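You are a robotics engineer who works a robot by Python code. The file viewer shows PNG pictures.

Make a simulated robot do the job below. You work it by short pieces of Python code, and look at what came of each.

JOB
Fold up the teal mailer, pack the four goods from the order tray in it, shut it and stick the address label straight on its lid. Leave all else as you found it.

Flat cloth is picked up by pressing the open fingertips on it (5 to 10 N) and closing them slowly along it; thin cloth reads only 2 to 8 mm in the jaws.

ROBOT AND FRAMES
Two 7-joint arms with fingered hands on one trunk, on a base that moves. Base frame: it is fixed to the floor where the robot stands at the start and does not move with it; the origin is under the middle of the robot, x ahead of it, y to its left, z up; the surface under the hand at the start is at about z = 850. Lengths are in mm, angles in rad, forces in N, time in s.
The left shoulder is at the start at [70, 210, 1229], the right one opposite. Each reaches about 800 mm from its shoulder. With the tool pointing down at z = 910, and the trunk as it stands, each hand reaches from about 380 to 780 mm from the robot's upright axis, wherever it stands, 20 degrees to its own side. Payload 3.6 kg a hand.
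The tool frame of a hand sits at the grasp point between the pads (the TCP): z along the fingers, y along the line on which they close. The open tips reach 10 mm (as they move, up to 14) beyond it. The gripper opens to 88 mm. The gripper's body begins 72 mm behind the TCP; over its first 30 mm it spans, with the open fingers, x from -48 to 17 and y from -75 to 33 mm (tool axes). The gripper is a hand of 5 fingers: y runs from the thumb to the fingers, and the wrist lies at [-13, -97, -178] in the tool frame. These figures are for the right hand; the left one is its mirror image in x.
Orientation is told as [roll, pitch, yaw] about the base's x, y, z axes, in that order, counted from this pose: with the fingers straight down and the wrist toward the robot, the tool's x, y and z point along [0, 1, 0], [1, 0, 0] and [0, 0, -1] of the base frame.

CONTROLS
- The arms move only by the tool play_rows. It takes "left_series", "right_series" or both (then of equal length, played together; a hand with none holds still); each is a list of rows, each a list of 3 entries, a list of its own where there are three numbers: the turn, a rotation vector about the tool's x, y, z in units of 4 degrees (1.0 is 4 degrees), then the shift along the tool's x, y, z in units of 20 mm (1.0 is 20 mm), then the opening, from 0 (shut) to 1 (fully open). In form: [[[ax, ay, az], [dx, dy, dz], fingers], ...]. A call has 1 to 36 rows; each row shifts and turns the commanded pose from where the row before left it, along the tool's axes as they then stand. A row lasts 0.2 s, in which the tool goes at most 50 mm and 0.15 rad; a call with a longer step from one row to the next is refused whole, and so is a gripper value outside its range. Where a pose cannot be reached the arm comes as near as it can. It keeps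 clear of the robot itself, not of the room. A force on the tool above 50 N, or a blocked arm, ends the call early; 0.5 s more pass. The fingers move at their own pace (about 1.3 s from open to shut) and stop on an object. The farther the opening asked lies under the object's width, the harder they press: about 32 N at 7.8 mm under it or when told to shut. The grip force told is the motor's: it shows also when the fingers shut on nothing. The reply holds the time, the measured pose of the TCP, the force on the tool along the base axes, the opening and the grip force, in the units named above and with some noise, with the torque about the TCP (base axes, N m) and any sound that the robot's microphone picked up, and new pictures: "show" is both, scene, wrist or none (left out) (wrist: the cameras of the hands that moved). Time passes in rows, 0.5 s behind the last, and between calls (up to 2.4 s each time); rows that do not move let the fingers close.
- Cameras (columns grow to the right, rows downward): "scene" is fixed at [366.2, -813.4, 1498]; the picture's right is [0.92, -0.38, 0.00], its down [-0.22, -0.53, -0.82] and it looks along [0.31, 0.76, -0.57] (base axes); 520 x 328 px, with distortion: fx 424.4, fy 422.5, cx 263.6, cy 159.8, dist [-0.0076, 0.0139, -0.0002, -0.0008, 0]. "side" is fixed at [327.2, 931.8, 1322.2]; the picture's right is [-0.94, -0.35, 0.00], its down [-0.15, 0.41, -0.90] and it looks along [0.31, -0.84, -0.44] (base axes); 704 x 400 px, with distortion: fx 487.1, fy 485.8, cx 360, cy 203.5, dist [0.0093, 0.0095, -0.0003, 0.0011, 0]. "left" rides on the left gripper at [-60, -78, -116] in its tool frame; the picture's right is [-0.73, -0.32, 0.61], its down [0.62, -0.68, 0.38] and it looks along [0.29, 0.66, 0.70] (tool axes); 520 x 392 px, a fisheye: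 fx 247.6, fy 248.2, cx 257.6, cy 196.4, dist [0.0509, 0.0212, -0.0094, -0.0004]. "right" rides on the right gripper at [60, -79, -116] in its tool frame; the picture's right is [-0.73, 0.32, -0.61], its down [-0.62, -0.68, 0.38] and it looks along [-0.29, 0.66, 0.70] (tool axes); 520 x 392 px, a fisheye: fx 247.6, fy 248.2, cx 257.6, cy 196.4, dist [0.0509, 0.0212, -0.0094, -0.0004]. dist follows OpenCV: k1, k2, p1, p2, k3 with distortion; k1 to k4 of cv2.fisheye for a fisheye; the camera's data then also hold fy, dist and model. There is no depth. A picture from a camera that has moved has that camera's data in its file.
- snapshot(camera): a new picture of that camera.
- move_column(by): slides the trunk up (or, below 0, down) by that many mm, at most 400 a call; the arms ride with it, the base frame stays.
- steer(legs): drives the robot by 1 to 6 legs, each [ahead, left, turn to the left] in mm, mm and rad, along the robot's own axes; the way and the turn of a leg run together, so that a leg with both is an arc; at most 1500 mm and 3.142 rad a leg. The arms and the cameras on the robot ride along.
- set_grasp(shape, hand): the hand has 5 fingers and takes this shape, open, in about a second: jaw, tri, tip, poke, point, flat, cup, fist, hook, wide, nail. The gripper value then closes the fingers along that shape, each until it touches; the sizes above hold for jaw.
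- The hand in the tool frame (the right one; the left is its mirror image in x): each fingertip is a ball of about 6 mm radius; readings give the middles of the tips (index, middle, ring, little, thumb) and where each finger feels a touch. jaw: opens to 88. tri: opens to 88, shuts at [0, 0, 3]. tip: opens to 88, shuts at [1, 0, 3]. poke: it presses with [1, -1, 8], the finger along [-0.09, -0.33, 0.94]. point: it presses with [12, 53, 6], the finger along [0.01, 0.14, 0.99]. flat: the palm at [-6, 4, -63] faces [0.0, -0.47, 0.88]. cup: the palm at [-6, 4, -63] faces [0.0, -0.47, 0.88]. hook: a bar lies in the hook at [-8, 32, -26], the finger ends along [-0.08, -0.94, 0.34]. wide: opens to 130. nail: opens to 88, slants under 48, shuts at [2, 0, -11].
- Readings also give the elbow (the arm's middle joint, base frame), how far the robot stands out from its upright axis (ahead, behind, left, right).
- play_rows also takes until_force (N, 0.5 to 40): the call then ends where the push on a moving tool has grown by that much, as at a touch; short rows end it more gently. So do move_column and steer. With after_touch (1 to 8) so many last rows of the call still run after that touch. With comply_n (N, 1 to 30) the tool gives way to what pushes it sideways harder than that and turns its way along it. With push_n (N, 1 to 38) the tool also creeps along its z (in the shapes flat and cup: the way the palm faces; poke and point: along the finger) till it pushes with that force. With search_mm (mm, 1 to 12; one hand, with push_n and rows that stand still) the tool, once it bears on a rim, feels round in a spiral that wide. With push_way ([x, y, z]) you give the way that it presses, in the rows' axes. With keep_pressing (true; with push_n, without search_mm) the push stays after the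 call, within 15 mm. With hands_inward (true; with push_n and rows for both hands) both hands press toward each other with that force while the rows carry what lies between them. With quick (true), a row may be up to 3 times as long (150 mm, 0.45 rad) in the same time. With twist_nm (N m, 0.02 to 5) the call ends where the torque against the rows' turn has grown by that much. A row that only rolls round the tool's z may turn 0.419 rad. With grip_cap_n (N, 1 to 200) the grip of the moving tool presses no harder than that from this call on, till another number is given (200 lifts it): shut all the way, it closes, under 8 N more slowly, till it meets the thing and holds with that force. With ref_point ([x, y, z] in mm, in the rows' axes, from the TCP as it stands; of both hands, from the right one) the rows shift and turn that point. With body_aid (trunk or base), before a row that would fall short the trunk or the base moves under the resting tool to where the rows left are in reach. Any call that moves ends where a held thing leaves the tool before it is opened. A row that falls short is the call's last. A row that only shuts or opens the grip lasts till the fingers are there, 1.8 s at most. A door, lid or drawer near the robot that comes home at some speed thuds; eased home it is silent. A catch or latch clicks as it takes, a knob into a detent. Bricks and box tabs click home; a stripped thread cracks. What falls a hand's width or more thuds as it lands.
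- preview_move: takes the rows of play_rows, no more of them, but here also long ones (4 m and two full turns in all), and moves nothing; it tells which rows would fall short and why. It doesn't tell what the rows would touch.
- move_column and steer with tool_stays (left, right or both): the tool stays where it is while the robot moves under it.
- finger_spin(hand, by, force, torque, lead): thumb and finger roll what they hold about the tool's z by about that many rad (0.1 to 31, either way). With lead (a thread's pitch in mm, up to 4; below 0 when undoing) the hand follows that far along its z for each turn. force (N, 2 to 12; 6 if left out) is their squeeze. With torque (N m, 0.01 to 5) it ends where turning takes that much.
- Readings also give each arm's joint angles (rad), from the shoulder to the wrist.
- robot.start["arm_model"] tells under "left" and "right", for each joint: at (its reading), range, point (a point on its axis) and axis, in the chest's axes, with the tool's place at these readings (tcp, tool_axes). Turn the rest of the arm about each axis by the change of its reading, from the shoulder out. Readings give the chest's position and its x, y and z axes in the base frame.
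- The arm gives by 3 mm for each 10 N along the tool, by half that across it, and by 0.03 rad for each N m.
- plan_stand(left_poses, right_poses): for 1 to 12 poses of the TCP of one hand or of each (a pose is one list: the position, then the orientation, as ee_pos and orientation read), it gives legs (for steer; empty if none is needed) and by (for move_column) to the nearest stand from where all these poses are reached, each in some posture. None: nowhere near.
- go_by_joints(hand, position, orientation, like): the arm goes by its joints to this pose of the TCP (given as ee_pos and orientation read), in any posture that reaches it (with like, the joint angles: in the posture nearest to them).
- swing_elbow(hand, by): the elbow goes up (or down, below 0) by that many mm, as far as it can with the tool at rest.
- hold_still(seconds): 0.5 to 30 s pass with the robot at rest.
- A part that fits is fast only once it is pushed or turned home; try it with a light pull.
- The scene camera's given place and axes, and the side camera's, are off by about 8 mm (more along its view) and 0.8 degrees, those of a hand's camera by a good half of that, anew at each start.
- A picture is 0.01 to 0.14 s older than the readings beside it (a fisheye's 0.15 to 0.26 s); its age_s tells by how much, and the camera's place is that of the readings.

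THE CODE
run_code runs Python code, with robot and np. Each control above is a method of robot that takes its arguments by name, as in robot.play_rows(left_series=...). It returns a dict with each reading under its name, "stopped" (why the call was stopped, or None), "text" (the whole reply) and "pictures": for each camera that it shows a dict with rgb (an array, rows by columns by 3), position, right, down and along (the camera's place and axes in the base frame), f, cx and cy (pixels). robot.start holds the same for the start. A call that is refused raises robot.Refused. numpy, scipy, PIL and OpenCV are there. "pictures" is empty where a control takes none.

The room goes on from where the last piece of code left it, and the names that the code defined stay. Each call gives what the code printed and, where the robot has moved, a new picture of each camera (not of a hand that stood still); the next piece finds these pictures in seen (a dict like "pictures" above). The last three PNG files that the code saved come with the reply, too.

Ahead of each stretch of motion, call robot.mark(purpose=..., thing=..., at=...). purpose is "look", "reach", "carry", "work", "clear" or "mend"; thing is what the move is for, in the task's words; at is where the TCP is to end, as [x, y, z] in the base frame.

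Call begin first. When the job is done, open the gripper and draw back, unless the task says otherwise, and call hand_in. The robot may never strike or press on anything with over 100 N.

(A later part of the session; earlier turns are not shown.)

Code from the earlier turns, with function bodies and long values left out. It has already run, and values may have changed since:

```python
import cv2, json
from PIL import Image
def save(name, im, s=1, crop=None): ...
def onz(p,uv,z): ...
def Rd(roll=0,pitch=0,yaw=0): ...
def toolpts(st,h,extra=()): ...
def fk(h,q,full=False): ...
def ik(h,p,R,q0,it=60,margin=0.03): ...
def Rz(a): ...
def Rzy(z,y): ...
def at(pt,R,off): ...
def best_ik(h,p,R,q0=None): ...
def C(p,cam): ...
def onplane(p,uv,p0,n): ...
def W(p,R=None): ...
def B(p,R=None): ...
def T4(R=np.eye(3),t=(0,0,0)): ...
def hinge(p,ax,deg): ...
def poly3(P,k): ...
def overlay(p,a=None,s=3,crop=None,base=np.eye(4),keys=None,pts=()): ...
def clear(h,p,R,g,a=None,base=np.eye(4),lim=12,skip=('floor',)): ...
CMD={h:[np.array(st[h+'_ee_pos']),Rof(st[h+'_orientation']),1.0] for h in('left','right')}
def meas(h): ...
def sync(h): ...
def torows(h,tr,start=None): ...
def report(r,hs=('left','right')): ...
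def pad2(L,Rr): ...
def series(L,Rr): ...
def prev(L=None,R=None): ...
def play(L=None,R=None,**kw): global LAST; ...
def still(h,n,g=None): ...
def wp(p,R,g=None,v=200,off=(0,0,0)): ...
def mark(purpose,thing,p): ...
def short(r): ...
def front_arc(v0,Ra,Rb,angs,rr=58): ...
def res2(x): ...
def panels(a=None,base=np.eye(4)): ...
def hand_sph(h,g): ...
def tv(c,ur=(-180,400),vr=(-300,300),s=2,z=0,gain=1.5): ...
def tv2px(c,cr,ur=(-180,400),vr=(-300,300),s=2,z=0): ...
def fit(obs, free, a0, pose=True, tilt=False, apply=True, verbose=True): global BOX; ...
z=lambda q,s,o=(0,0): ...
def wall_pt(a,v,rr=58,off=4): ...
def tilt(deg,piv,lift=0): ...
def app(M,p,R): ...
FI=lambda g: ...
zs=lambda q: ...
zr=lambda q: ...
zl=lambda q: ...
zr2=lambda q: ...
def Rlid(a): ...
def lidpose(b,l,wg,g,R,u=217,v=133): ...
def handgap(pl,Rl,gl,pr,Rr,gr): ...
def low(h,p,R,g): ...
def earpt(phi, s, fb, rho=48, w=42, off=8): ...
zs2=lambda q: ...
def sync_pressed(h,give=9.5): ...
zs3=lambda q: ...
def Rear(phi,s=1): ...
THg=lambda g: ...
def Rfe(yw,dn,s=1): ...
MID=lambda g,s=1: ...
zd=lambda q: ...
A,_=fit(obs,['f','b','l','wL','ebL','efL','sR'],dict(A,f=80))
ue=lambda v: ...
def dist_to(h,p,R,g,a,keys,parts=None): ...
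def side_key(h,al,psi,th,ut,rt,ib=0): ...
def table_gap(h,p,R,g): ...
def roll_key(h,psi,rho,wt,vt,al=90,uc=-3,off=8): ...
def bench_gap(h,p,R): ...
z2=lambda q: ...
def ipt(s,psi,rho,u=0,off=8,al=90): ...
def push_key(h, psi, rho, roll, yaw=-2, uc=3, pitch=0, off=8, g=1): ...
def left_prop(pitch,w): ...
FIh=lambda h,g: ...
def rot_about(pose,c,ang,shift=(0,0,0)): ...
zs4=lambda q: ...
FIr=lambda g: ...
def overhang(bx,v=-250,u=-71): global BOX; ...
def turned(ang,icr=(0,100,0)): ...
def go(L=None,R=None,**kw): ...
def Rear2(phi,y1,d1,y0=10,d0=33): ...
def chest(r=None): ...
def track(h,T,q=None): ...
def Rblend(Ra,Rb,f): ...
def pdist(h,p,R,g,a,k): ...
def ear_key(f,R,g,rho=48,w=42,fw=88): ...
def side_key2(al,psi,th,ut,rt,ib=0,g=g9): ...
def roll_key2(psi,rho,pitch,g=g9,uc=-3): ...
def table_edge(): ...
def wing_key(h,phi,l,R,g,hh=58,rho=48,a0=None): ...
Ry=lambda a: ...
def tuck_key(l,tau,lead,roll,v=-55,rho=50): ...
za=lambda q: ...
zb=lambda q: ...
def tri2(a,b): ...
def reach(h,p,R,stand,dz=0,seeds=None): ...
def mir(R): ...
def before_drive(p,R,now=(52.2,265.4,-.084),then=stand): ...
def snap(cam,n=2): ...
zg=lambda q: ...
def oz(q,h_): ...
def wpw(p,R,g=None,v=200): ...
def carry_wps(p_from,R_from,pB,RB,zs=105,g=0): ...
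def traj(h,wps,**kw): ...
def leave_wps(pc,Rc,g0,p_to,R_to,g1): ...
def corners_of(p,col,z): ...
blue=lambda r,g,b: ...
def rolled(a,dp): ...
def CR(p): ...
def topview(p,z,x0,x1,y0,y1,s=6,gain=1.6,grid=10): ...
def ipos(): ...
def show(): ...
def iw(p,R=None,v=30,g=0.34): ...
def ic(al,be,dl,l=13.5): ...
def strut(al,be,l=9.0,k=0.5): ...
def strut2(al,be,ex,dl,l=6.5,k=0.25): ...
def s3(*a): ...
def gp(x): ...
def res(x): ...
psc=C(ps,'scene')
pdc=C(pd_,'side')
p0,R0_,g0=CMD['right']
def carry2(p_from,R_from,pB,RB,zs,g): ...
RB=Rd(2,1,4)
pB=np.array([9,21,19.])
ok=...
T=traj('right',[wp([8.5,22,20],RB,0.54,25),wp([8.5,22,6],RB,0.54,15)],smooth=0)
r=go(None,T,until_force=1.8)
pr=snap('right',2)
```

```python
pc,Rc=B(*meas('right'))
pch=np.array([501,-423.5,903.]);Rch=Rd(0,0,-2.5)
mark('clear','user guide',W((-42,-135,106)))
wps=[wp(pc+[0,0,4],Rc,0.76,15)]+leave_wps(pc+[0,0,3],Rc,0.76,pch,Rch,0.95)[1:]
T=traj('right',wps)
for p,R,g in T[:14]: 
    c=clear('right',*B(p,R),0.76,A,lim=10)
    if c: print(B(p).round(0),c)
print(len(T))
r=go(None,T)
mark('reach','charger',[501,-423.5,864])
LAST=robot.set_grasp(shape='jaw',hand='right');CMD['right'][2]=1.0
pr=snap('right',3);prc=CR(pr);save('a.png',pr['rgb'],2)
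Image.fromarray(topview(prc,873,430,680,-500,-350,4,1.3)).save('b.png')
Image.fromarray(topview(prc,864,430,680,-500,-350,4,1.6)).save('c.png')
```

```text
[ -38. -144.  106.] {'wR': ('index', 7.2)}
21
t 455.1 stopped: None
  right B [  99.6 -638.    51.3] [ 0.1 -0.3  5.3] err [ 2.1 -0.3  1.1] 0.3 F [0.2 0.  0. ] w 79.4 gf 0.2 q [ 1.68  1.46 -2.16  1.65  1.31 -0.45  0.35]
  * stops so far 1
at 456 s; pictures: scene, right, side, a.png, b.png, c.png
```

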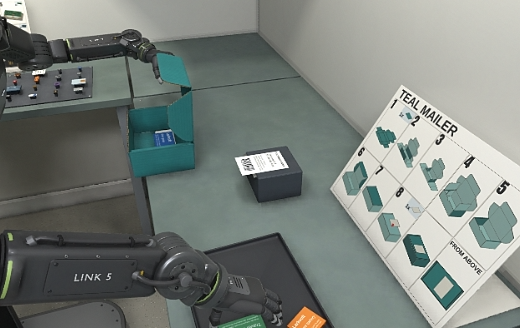

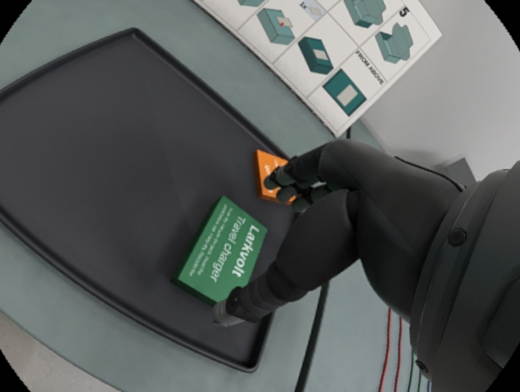

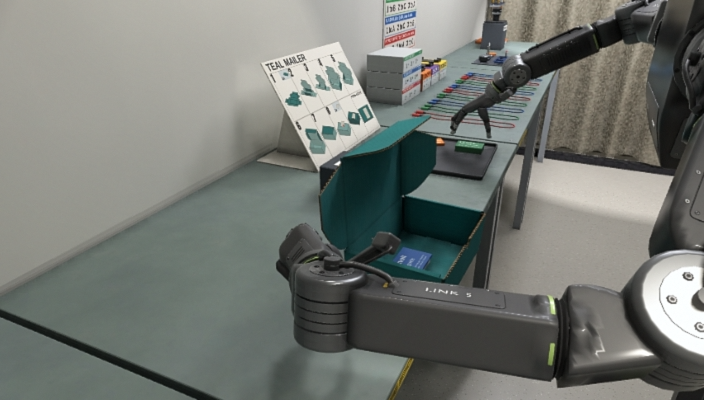

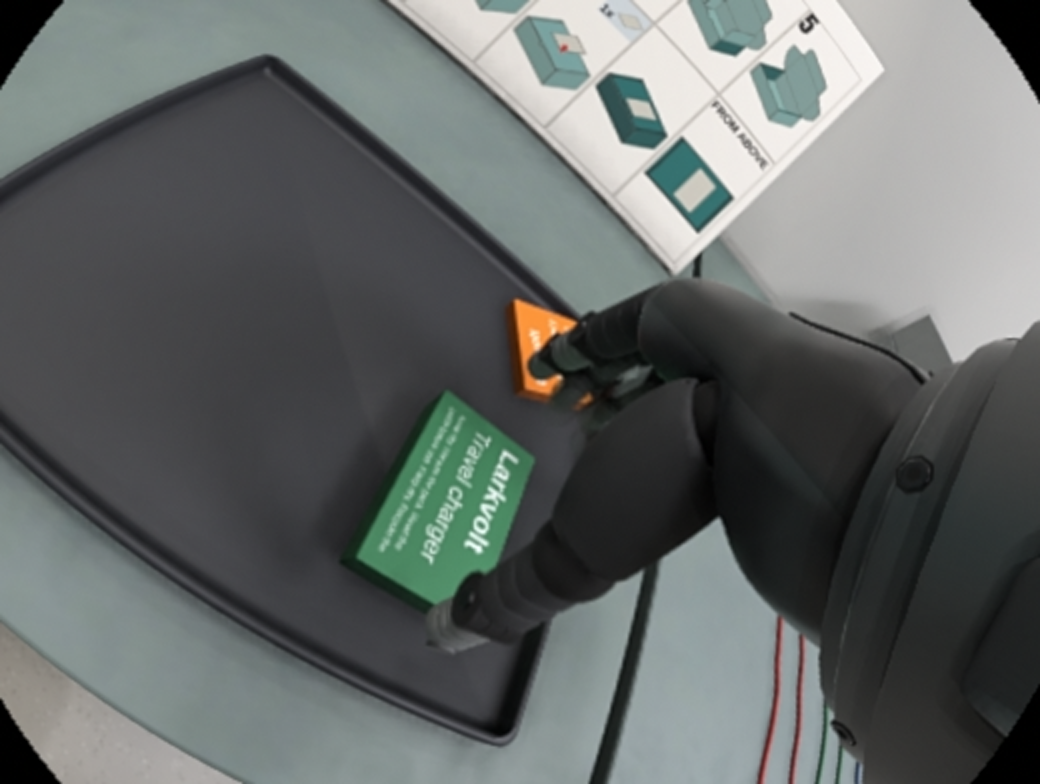

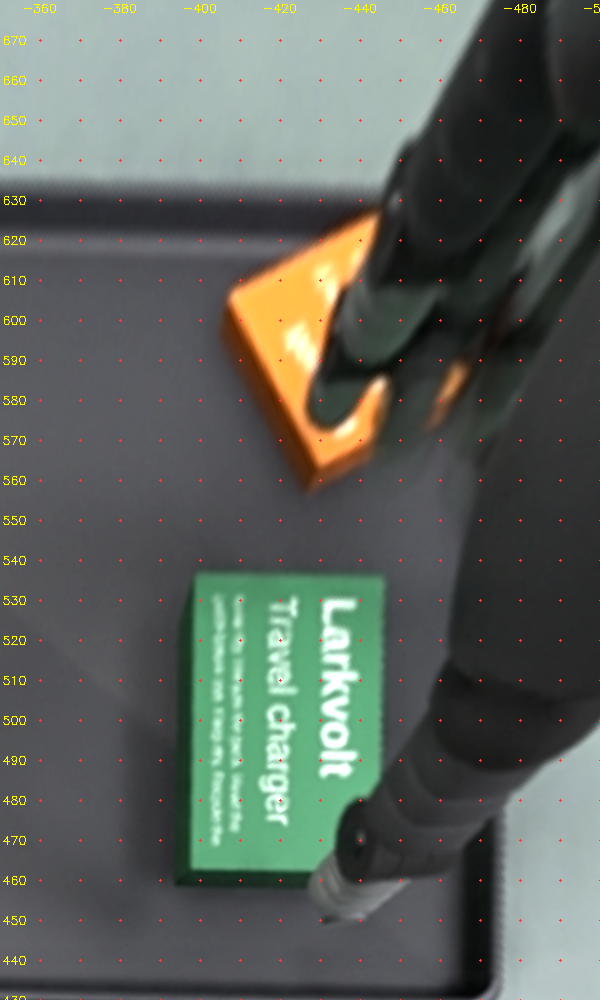

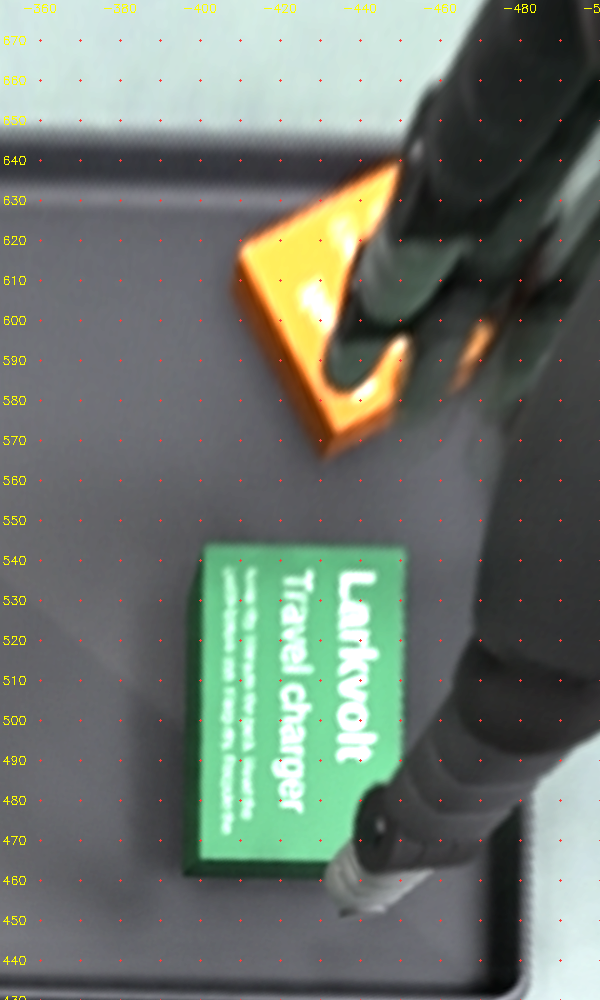

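```python
Rch=Rd(-6,0,-1);pg=np.array([499.3,-420,867.])
RB=Rd(-6,0,2);pB=np.array([-6,-60,12.9])
print([clear('right',pB+[0,0,dz],RB,1.0,A,lim=14) for dz in (0,40,80)])
T=traj('right',[wpw(pg+[0,0,18],Rch,1.0,80),wpw(pg,Rch,1.0,60)],smooth=.4)
Tc=traj('right',[wpw(pg,Rch,1,200)]+carry_wps(pg,Rch,pB,RB,108)+[wp(pB,RB,0,60)])
print(robot.preview_move(**series(None,Tc))['text'][:200])
T+=[[pg,Rch,0.6]]*4
r=go(None,T,grip_cap_n=16);print(r['right_fingertips'],r.get('right_touch'))
pr=snap('right',2);save('a.png',pr['rgb'],2)
```

```text
[{'stR': ('little', 11.1), 'iR': ('little', 10.3)}, {'stR': ('little', 12.0), 'iR': ('little', 10.7)}, {}]
every row is in reach
right fingertips at the last pose, as now bent (base frame): [[526.0, 163.0, 863.0], [525.0, 149.0, 864.0], [523.0, 135.0, 868.0], [519.0, 124.0, 886.0], [425.0, 168.0, 865.0]]
t 460.9 stopped: None
  right B [  95.  -633.1   12.9] [-5.7 -0.1  6.8] err [-0.4  1.3 -1.3] 0.3 F [0.3 0.  0.4] w 68.6 gf 15.9 q [ 1.58  1.41 -2.16  1.66  0.96 -0.42  0.63]
  * left_mean force [0.13, -0.01, 0.2]
  * right_mean force [0.15, -0.07, -0.18]
  * right_touch [[5.3, 38.1, 2.5], [-9.8, 38.2, 2.9], [-22.7, 38.5, 0.2], None, [0.3, -37.6, 1.7]]
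  * stops so far 1
[[5.1, 40.2, 2.6], [-10.2, 42.0, 3.0], [-22.5, 41.9, 0.5], [-34.2, 35.1, -10.4], [0.6, -40.4, 2.8]] [[5.3, 38.1, 2.5], [-9.8, 38.2, 2.9], [-22.7, 38.5, 0.2], None, [0.3, -37.6, 1.7]]
at 461 s; pictures: scene, right, side, a.png
```

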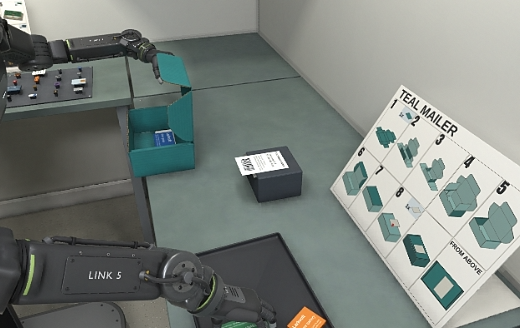

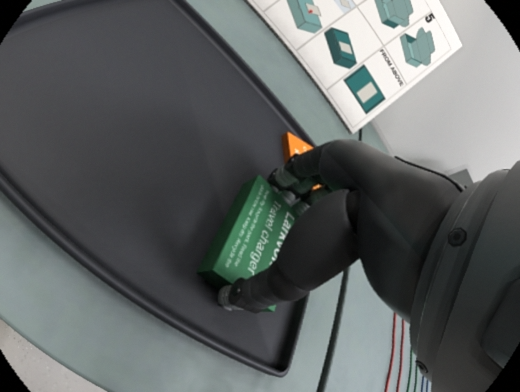

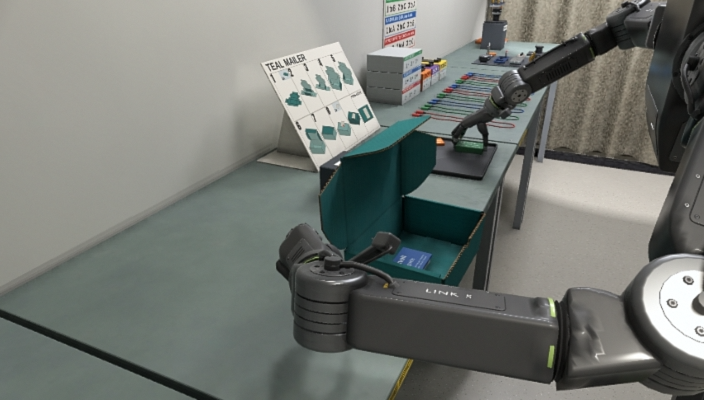

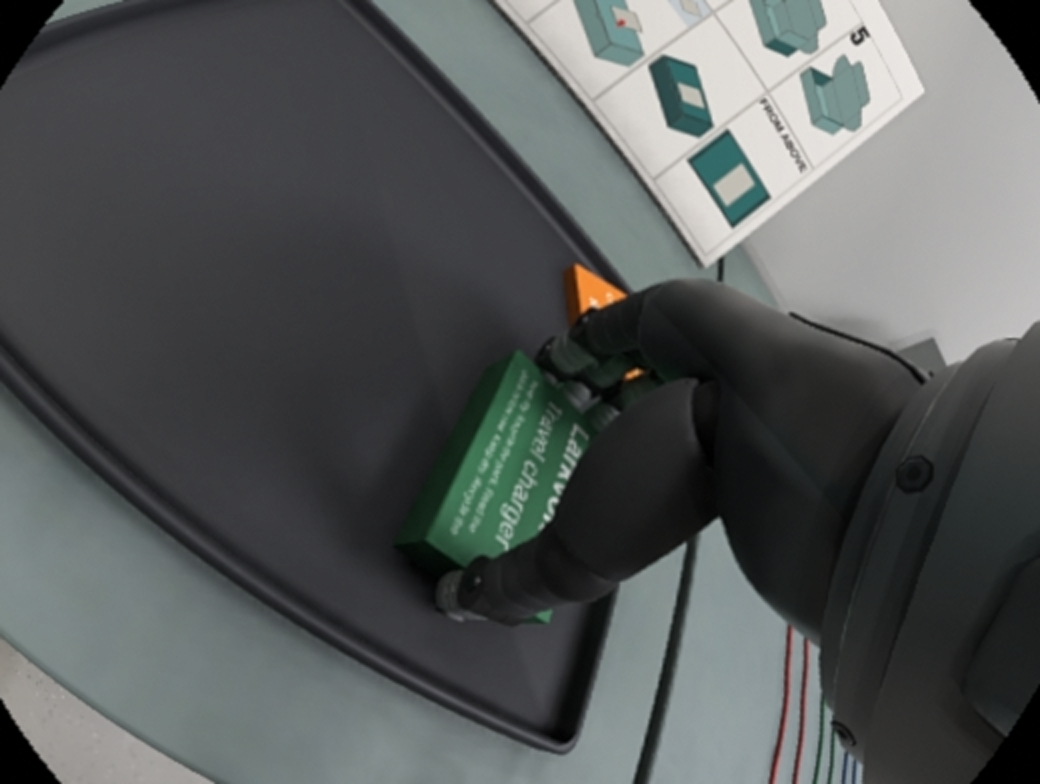

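```python
def carry3(p_from,R_from,pB,RB,zs,g,uu=-46):
    Rw=W((0,0,0),RB)[1]
    return [wpw(p_from+[0,0,30],R_from,g,110),wpw(p_from*[1,1,0]+[-35,80,852.8+zs-12],Rblend(R_from,Rw,.3),g,220),(W((uu,-225,zs+4)),Rblend(R_from,Rw,.85),g,238),wp((uu+2,-95,zs+2),RB,g,220),wp((pB[0]-16,pB[1]+2,zs-6),RB,g,150),wp((pB[0]-2,pB[1]+2,zs-35),RB,g,150),wp((pB[0],pB[1],pB[2]+12),RB,g,130)]
mark('carry','charger',W(pB))
T=traj('right',carry3(CMD['right'][0],Rch,pB,RB,108,0.6));ok=True
for p,R,g in T[8:]:
    c=clear('right',*B(p,R),0.8,A,lim=14);print(B(p).round(0),c)
    if any(v[1]<3 for v in c.values()): ok=False
if ok:
    r=go(None,T);print(r.get('right_touch'))
    pr=snap('right',2);save('a.png',np.clip(pr['rgb']*1.6,0,255).astype(np.uint8),2)
```

```text
[  -9. -353.  106.] {}
[ -22. -309.  108.] {}
[ -35. -264.  110.] {}
[ -45. -221.  112.] {}
[ -45. -178.  111.] {}
[ -45. -136.  111.] {'wR': ('middle', 10.3)}
[-42. -96. 109.] {}
[-29. -71. 103.] {}
[-16. -59.  87.] {}
[ -8. -59.  63.] {'stR': ('little', 12.9), 'iR': ('little', 12.1)}
[ -7. -59.  39.] {'stR': ('little', 13.1), 'iR': ('little', 10.8)}
[ -6. -60.  25.] {'stR': ('little', 12.1), 'iR': ('little', 10.3)}
t 466.2 stopped: None
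  right B [ -6.3 -59.5  23.4] [-6.1 -0.2  2.2] err [-0.3  0.5 -1.5] 0.3 F [-0.1 -0.  -1. ] w 68.9 gf 16.3 q [ 1.54 -0.16 -2.1   1.67  0.89 -1.41  2.06]
  * right_touch [[5.9, 39.0, 2.6], [-8.5, 38.5, 2.8], [-23.3, 37.6, 0.3], None, [0.8, -35.9, 0.7]]
  * stops so far 1
[[5.9, 39.0, 2.6], [-8.5, 38.5, 2.8], [-23.3, 37.6, 0.3], None, [0.8, -35.9, 0.7]]
at 466 s; pictures: scene, right, side, a.png
```

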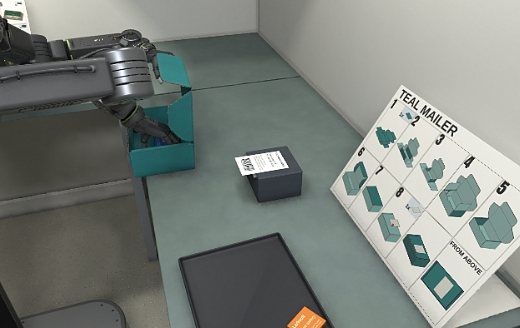

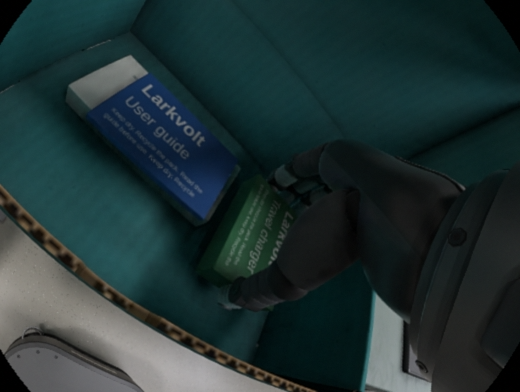

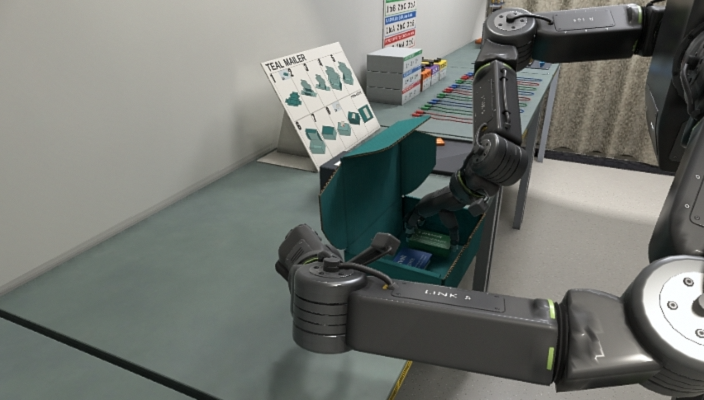

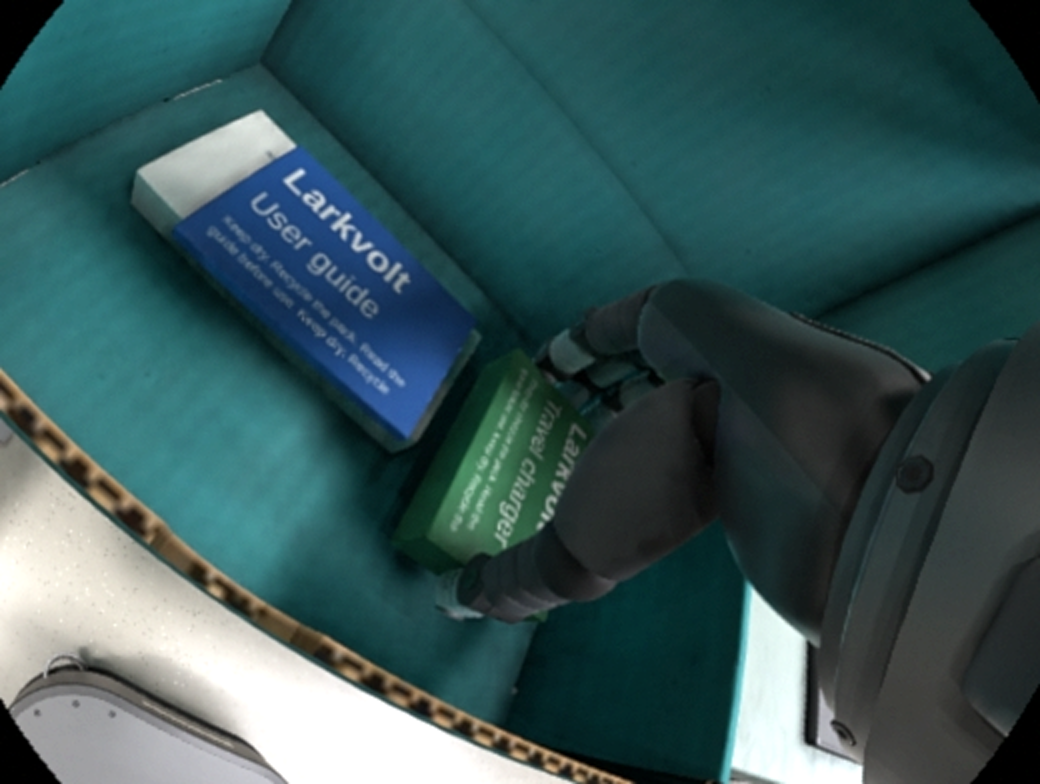

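```python
T=traj('right',[wp(pB+[0,0,-6],RB,0.6,20)],smooth=0)
r=go(None,T,until_force=3);sync('right')
pc,Rc=B(*meas('right'))
pba=np.array([600,-440,905.]);Rba=Rd(0,0,26)
Rw_=W((0,0,0),Rc)[1]
wps=[wp(pc+[0,0,3],Rc,0.97,12),wp(pc+[-3,2,35],Rc,0.97,130),wp((-12,-59,78),Rc,0.9,170),wp((-42,-80,104),Rc,0.76,170),(W((-46,-140,108)),Rblend(Rw_,Rba,.15),0.76,238),(W((-40,-215,108)),Rblend(Rw_,Rba,.35),0.76,238),wpw(pba+[-25,60,35],Rblend(Rw_,Rba,.85),0.76,238),wpw(pba,Rba,0.76,170)]
T=traj('right',wps);ok=True
for p,R,g in T[:14]: 
    c=clear('right',*B(p,R),g,A,lim=12)
    if c: print(B(p).round(0),c)
    if any(v[1]<3 for v in c.values()): ok=False
print(len(T))
if ok:
    mark('clear','charger',W((-46,-140,108)))
    r=go(None,T)
    pr=snap('right',4);prc=CR(pr);save('a.png',pr['rgb'],2)
    Image.fromarray(topview(prc,864,550,670,-500,-390,8,1.6)).save('c.png')
```

```text
t 467.9 stopped: stopped in row 5 (right hand): the force on the tool changed by as much as was asked; the commanded pose now lies on the row's line, as far along as the tool got
  right B [ -7.5 -60.5  13.7] [-6.  -0.2  2. ] err [-1.5 -0.5  6.8] 0.2 F [-0.4  0.6 -0.2] w 68.9 gf 16.0 q [ 1.49 -0.15 -2.1   1.64  0.85 -1.42  2.05]
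  * right_touch [[6.6, 37.9, 2.4], [-8.4, 39.1, 2.7], [-22.7, 39.2, -0.3], None, [0.4, -36.6, 0.4]]
  * stops so far 1
  * stopped in row 5 (right hand) the force on the tool changed by as much as was asked; the commanded pose now lies on the row's line, as far along as the tool got
[ -8. -60.  14.] {'stR': ('little', 10.9), 'iR': ('little', 9.6)}
[ -8. -60.  16.] {'stR': ('little', 11.1), 'iR': ('little', 9.9)}
[ -8. -60.  24.] {'iR': ('little', 10.6)}
[-11. -59.  48.] {'iR': ('little', 11.7)}
[ -43. -115.  106.] {'wR': ('ring', 11.9)}
21
t 473.4 stopped: None
  right B [ 199.8 -639.    50.5] [ 0.2  0.  34. ] err [ 1.9  1.6 -1.7] 0.3 F [0.1 0.9 0.5] w 66.9 gf 0.0 q [ 1.35  1.04 -1.77  0.84  2.36 -0.79 -1.07]
  * stops so far 1
at 473 s; pictures: scene, right, side, a.png, c.png
```

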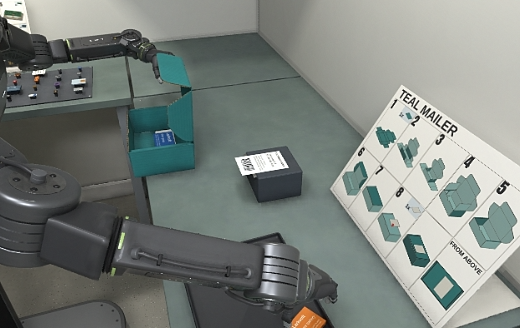

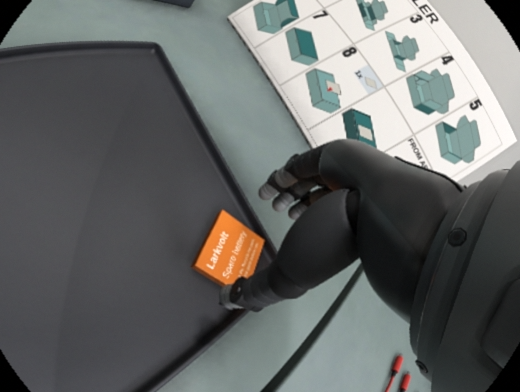

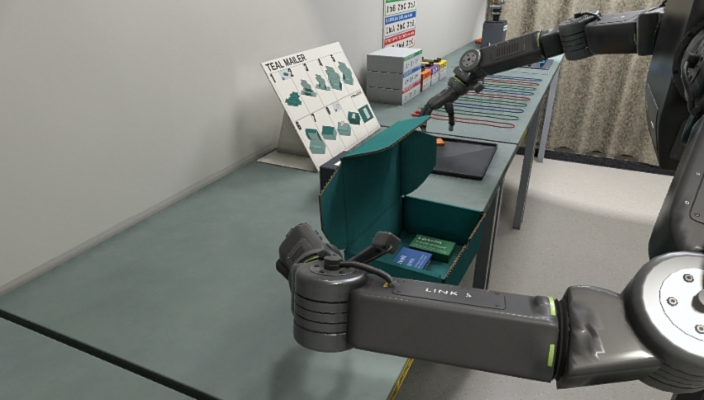

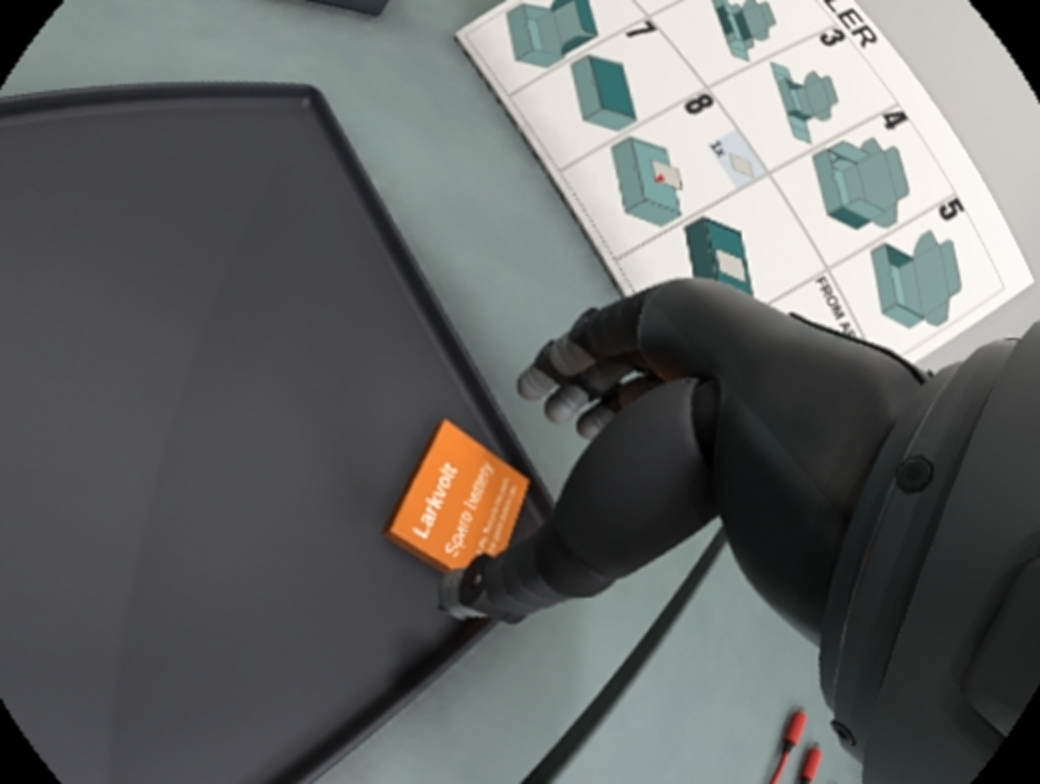

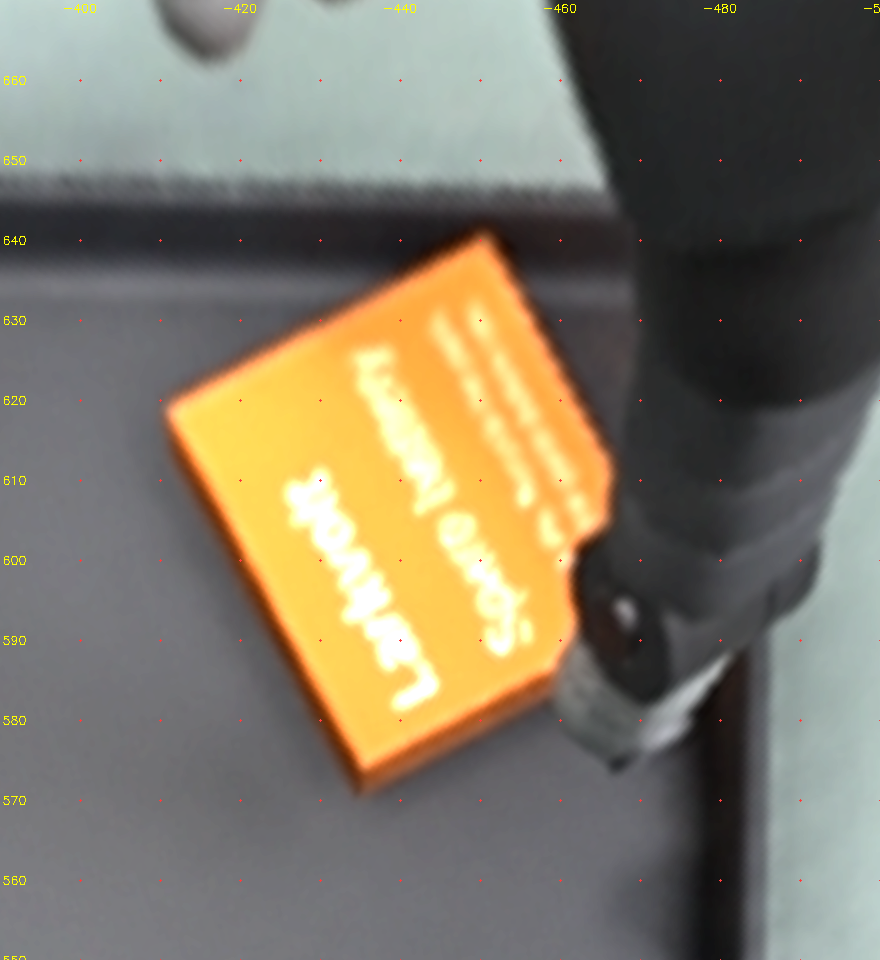

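```python
Rba=Rd(0,0,28.5);pg=np.array([604.3,-439.3,0])
mark('reach','battery',pg+[0,0,865])
LAST=robot.set_grasp(shape='tip',hand='right');CMD['right'][2]=1.0
T=traj('right',[wpw(pg+[0,0,881],Rba,0.67,60)],smooth=.4);T+=[T[-1]]
r=go(None,T);print(r['right_fingertips'],toolpts(r,'right')[[0,4]].round(1))
pr=snap('right',4);prc=CR(pr)
im=topview(prc,863.6,550,670,-500,-390,8,1.6)
Rm=meas('right')[1];tcp_cam=pr['position']-Rm@np.array([60,-79,-116.]);print(tcp_cam)
for f,rr in ((r['right_fingertips'][0],5.8),(r['right_fingertips'][4],7.2)):
    q=tcp_cam+Rm@f;cv2.circle(im,(int((-390-q[1])*8),int((670-q[0])*8)),int(rr*8),(0,255,0),1)
Image.fromarray(im).save('c.png')
```

```text
t 476.1 stopped: None
  right B [ 204.  -639.2   26.6] [ 0.  -0.3 36.4] err [ 1.9  0.1 -1.6] 0.3 F [0.9 0.  0.8] w 58.5 gf 0.1 q [ 1.26  0.95 -1.7   0.68  2.42 -0.84 -1.22]
  * stops so far 1
[[0.2, 33.7, 3.9], [-6.9, -4.7, -40.8], [-20.8, -5.1, -47.4], [-29.9, -7.0, -51.9], [0.3, -34.9, 2.7]] [[ 635.7 -423.2  875.7]
 [ 575.4 -456.   876.5]]
[ 606.5 -438.3  879.2]
at 476 s; pictures: scene, right, side, c.png
```

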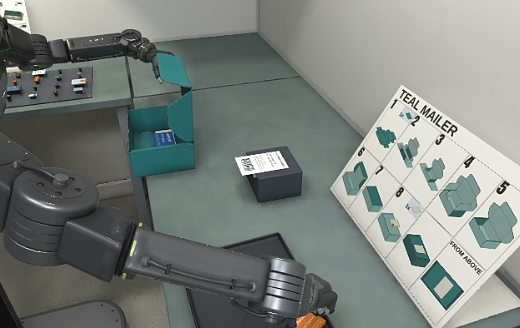

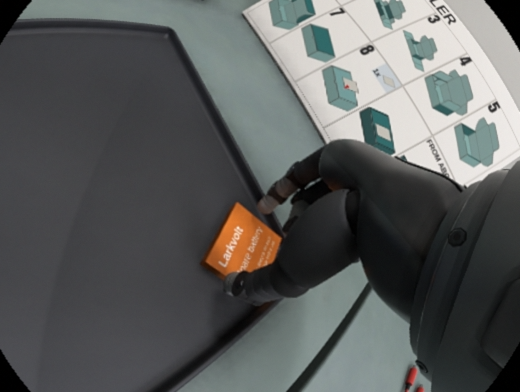

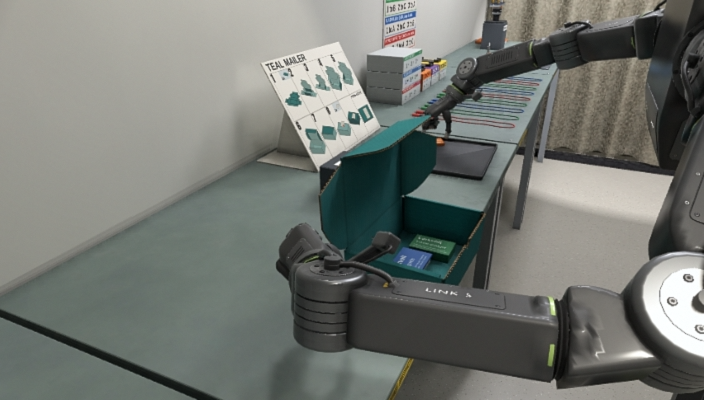

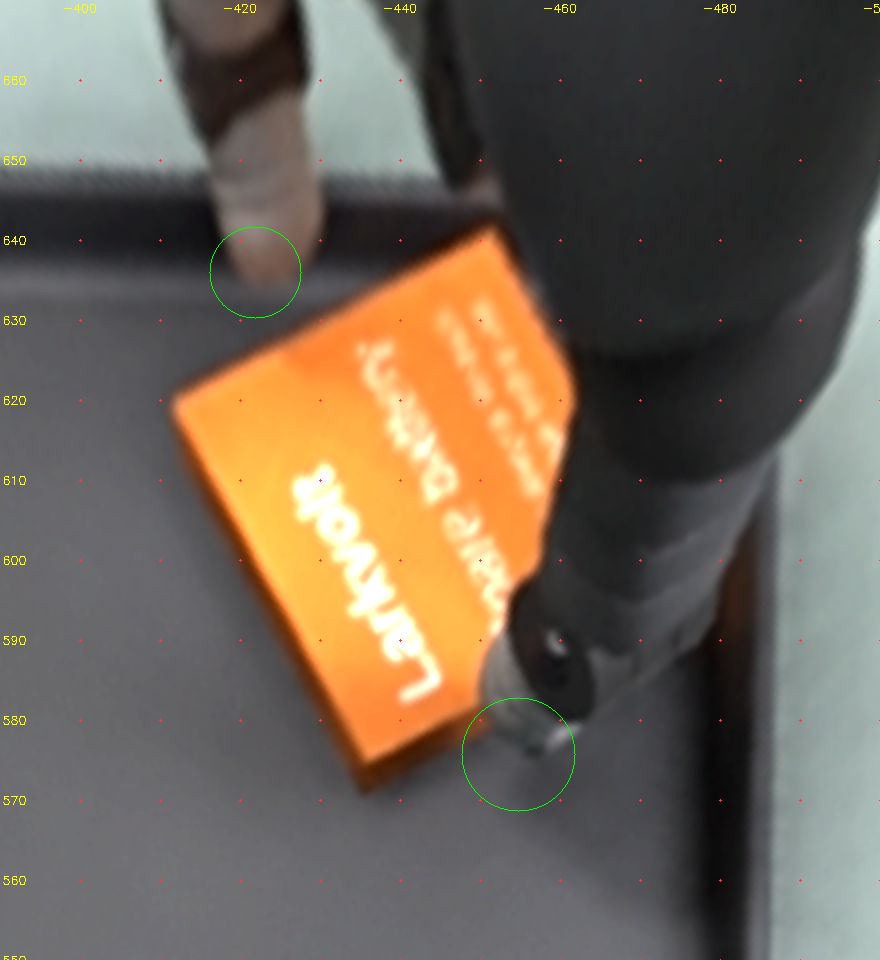

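```python
pg=pg+[-1.0,-0.4,0]
T=traj('right',[wpw(pg+[0,0,872],Rba,0.67,25),wpw(pg+[0,0,861],Rba,0.67,18)],smooth=0)
r=go(None,T,until_force=2.5);print(r.get('right_touch'),toolpts(r,'right')[[0,4]].round(1))
sync('right')
if r['right_ee_pos'][2]<868:
    r=go(None,still('right',4,0.45),grip_cap_n=9)
    print(r['right_fingertips'],r.get('right_touch'),toolpts(r,'right')[[0,4]].round(1))
pr=snap('right',3);save('a.png',pr['rgb'],6,(170,160,340,350))
```

```text
t 477.8 stopped: stopped in row 5 (right hand): the force on the tool changed by as much as was asked; the commanded pose now lies on the row's line, as far along as the tool got
  right B [ 203.6 -639.    10.2] [ 0.  -0.2 36.4] err [2.5 0.8 2. ] 0.2 F [-0.3 -0.5  0. ] w 59.8 gf 0.0 q [ 1.21  0.92 -1.67  0.61  2.44 -0.85 -1.26]
  * stops so far 1
  * stopped in row 5 (right hand) the force on the tool changed by as much as was asked; the commanded pose now lies on the row's line, as far along as the tool got
None [[ 637.1 -422.3  860.4]
 [ 574.4 -456.5  859.9]]
t 479.3 stopped: None
  right B [ 203.6 -639.    10.5] [ 0.  -0.3 36.4] err [0.  0.  0.3] 0.1 F [0.1 0.9 0.7] w 46.0 gf 9.2 q [ 1.21  0.92 -1.67  0.61  2.44 -0.85 -1.26]
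  * left_mean force [-0.22, -0.19, -0.02]
  * right_mean force [-0.07, 0.12, 0.85]
  * right_touch [[0.4, 26.3, 3.6], None, None, None, [0.2, -26.8, 3.5]]
  * stops so far 1
[[0.7, 29.2, 2.3], [-7.3, -2.6, -47.3], [-21.7, -5.9, -53.2], [-30.8, -5.7, -57.4], [0.4, -29.6, 1.9]] [[0.4, 26.3, 3.6], None, None, None, [0.2, -26.8, 3.5]] [[ 631.2 -424.6  861.1]
 [ 579.7 -453.   861.3]]
at 479 s; pictures: scene, right, side, a.png
```

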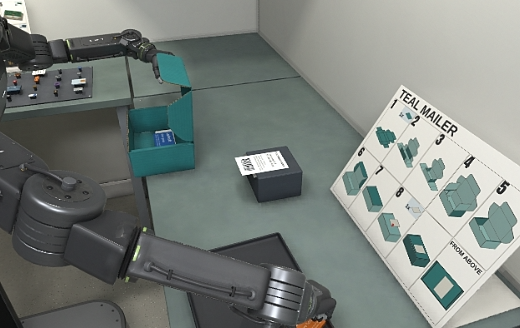

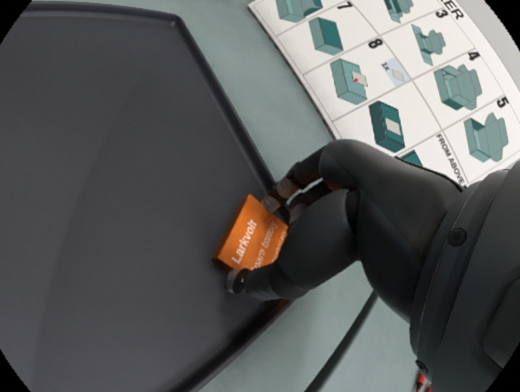

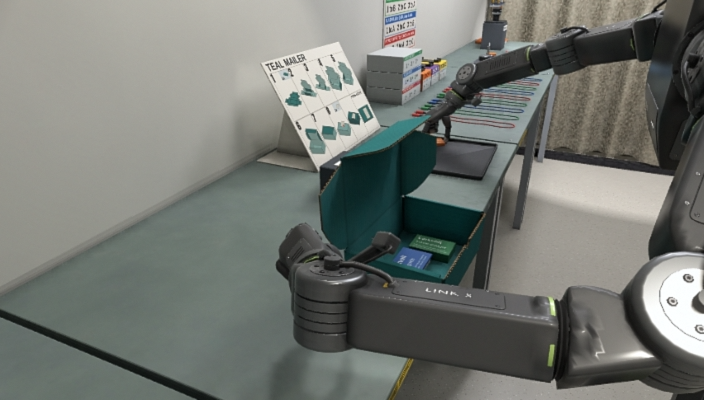

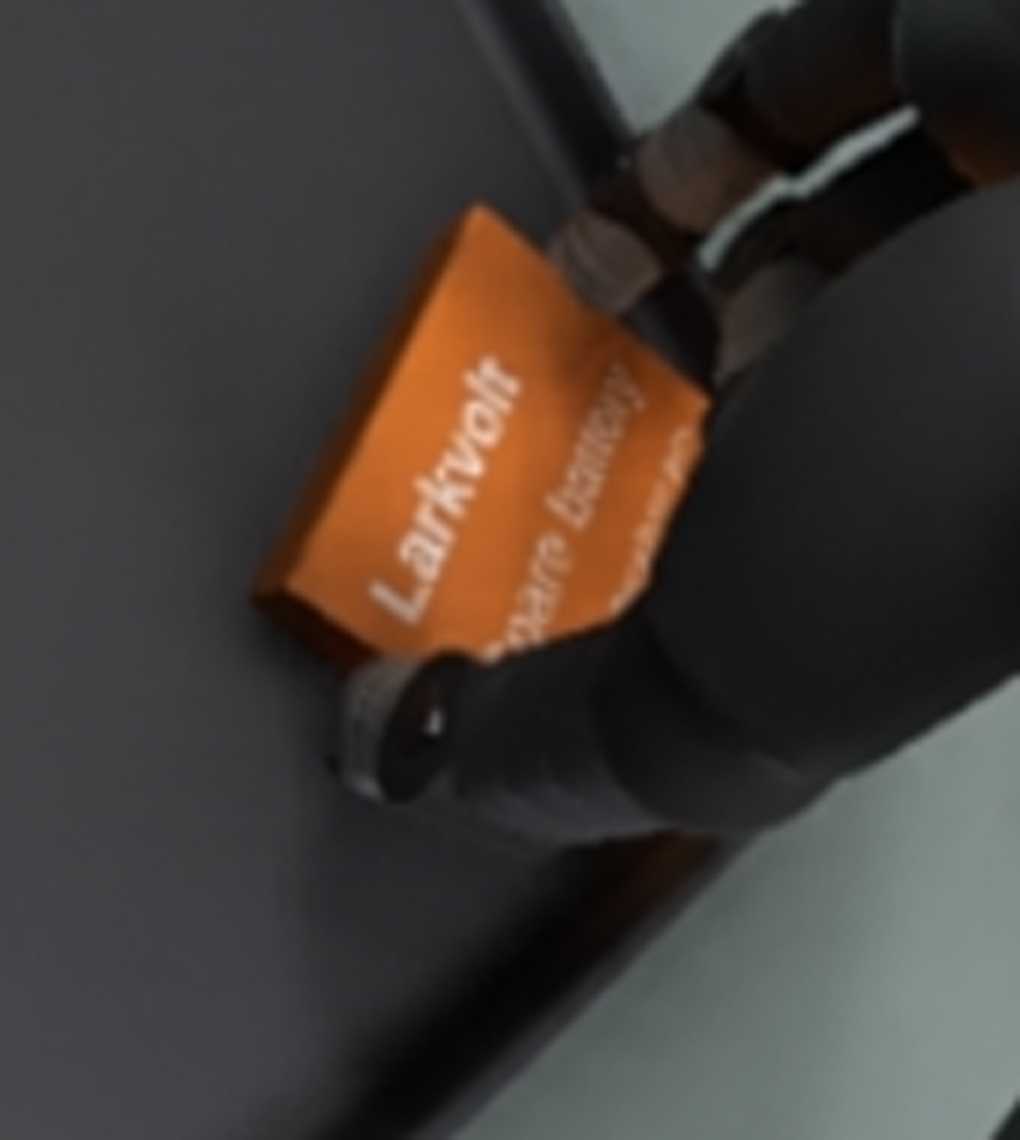

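```python
RB=Rd(2,0,2);pB=np.array([9,22,28.])
p0=CMD['right'][0];Rba=CMD['right'][1]
Rw_=W((0,0,0),RB)[1]
wps=[wpw(p0+[-1,0,8],Rba,0.45,40),wpw(p0+[-8,6,36],Rba,0.45,110),wpw(p0*[1,1,0]+[-70,100,852.8+95],Rblend(Rba,Rw_,.35),0.45,220),(W((-38,-225,112)),Rblend(Rba,Rw_,.85),0.45,238),wp((-38,-90,110),RB,0.45,238),wp((pB[0]-14,pB[1]-6,96),RB,0.45,190),wp(pB+[0,0,12],RB,0.45,130)]
T=traj('right',wps);ok=True
for p,R,g in T[10:]:
    c=clear('right',*B(p,R),0.6,A,lim=14)
    if c: print(B(p).round(0),c)
    if any(v[1]<3 for v in c.values()): ok=False
print(len(T))
if ok:
    mark('carry','battery',W(pB))
    r=go(None,T);print(r['right_fingertips'],r.get('right_touch'))
    pr=snap('right',2);save('a.png',np.clip(pr['rgb']*1.6,0,255).astype(np.uint8),2)
```

```text
[ -38. -149.  111.] {'wR': ('index', 9.7)}
[ -37. -103.  110.] {'wR': ('ring', 12.9)}
22
t 484.9 stopped: None
  right B [ 9.5 24.2 39. ] [1.8 0.2 1.9] err [ 0.5  2.2 -1. ] 0.3 F [ 0.4  0.5 -1.1] w 45.8 gf 9.7 q [ 1.37 -0.25 -1.89  1.39  0.78 -1.41  1.9 ]
  * right_touch [[0.5, 25.5, 3.2], None, None, None, [-0.5, -26.0, 2.7]]
  * stops so far 1
[[0.7, 29.2, 2.3], [-6.7, -1.3, -49.6], [-21.5, -4.2, -55.1], [-30.7, -5.0, -58.3], [0.1, -30.7, 3.0]] [[0.5, 25.5, 3.2], None, None, None, [-0.5, -26.0, 2.7]]
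at 485 s; pictures: scene, right, side, a.png
```

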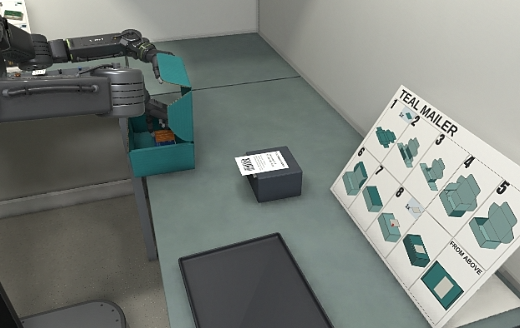

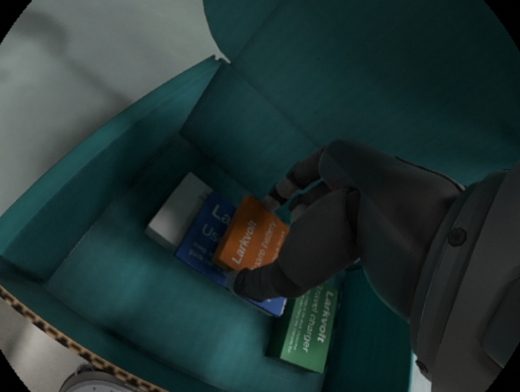

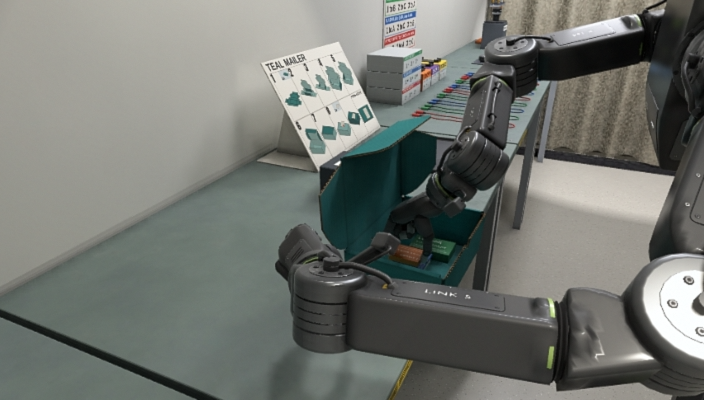

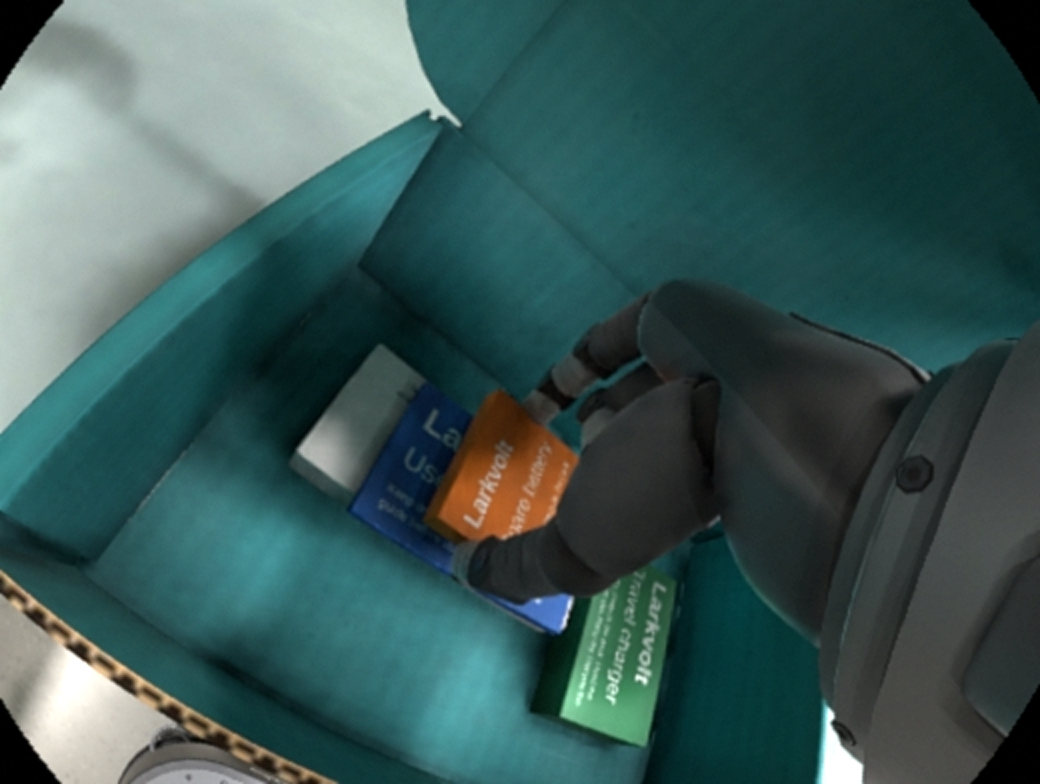

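```python
T=traj('right',[wp(pB+[0,0,-6],RB,0.45,18)],smooth=0)
r=go(None,T,until_force=2.5);sync('right')
pc,Rc=B(*meas('right'))
mark('clear','battery',W(pc+[0,0,1]))
r=go(None,traj('right',[wp(pc+[-1,0,1],Rc,1.0,20)],smooth=0))
pr=snap('right',4);prc=CR(pr)
prb=dict(prc);prb['rgb']=np.clip(pr['rgb']*1.8,0,255).astype(np.uint8)
print(list(panels(A).keys()))
Image.fromarray(overlay(prb,A,2.3,keys=['floor','front','back','lid','iL','iR','wL'])).save('a.png')
ps=snap('scene',3);psc=C(ps,'scene');pd_=snap('side',3);pdc=C(pd_,'side')
Image.fromarray(overlay(psc,A,7,(105,40,225,190))).save('b.png')
Image.fromarray(overlay(pdc,A,5,(300,100,510,310))).save('c.png')
```

```text
t 486.4 stopped: stopped in row 5 (right hand): the force on the tool changed by as much as was asked; the commanded pose now lies on the row's line, as far along as the tool got
  right B [ 9.3 23.5 30.3] [1.8 0.2 1.9] err [0.3 1.5 8.3] 0.3 F [0.9 0.5 1.7] w 45.8 gf 9.2 q [ 1.32 -0.24 -1.86  1.38  0.72 -1.42  1.87]
  * right_touch [[-0.1, 25.2, 2.8], None, None, None, [0.0, -25.7, 3.2]]
  * stops so far 1
  * stopped in row 5 (right hand) the force on the tool changed by as much as was asked; the commanded pose now lies on the row's line, as far along as the tool got
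t 489.1 stopped: None
  right B [ 9.  23.1 30.7] [1.8 0.2 1.9] err [ 0.7 -0.3 -0.6] 0.0 F [ 0.2 -1.3 -0.6] w 85.5 gf 0.2 q [ 1.32 -0.24 -1.86  1.38  0.71 -1.42  1.87]
  * stops so far 1
['floor', 'front', 'back', 'lid', 'tuck', 'wL', 'efL', 'ebL', 'sL', 'stL', 'iL', 'wR', 'efR', 'ebR', 'sR', 'stR', 'iR']
at 489 s; pictures: scene, right, side, a.png, b.png, c.png
```

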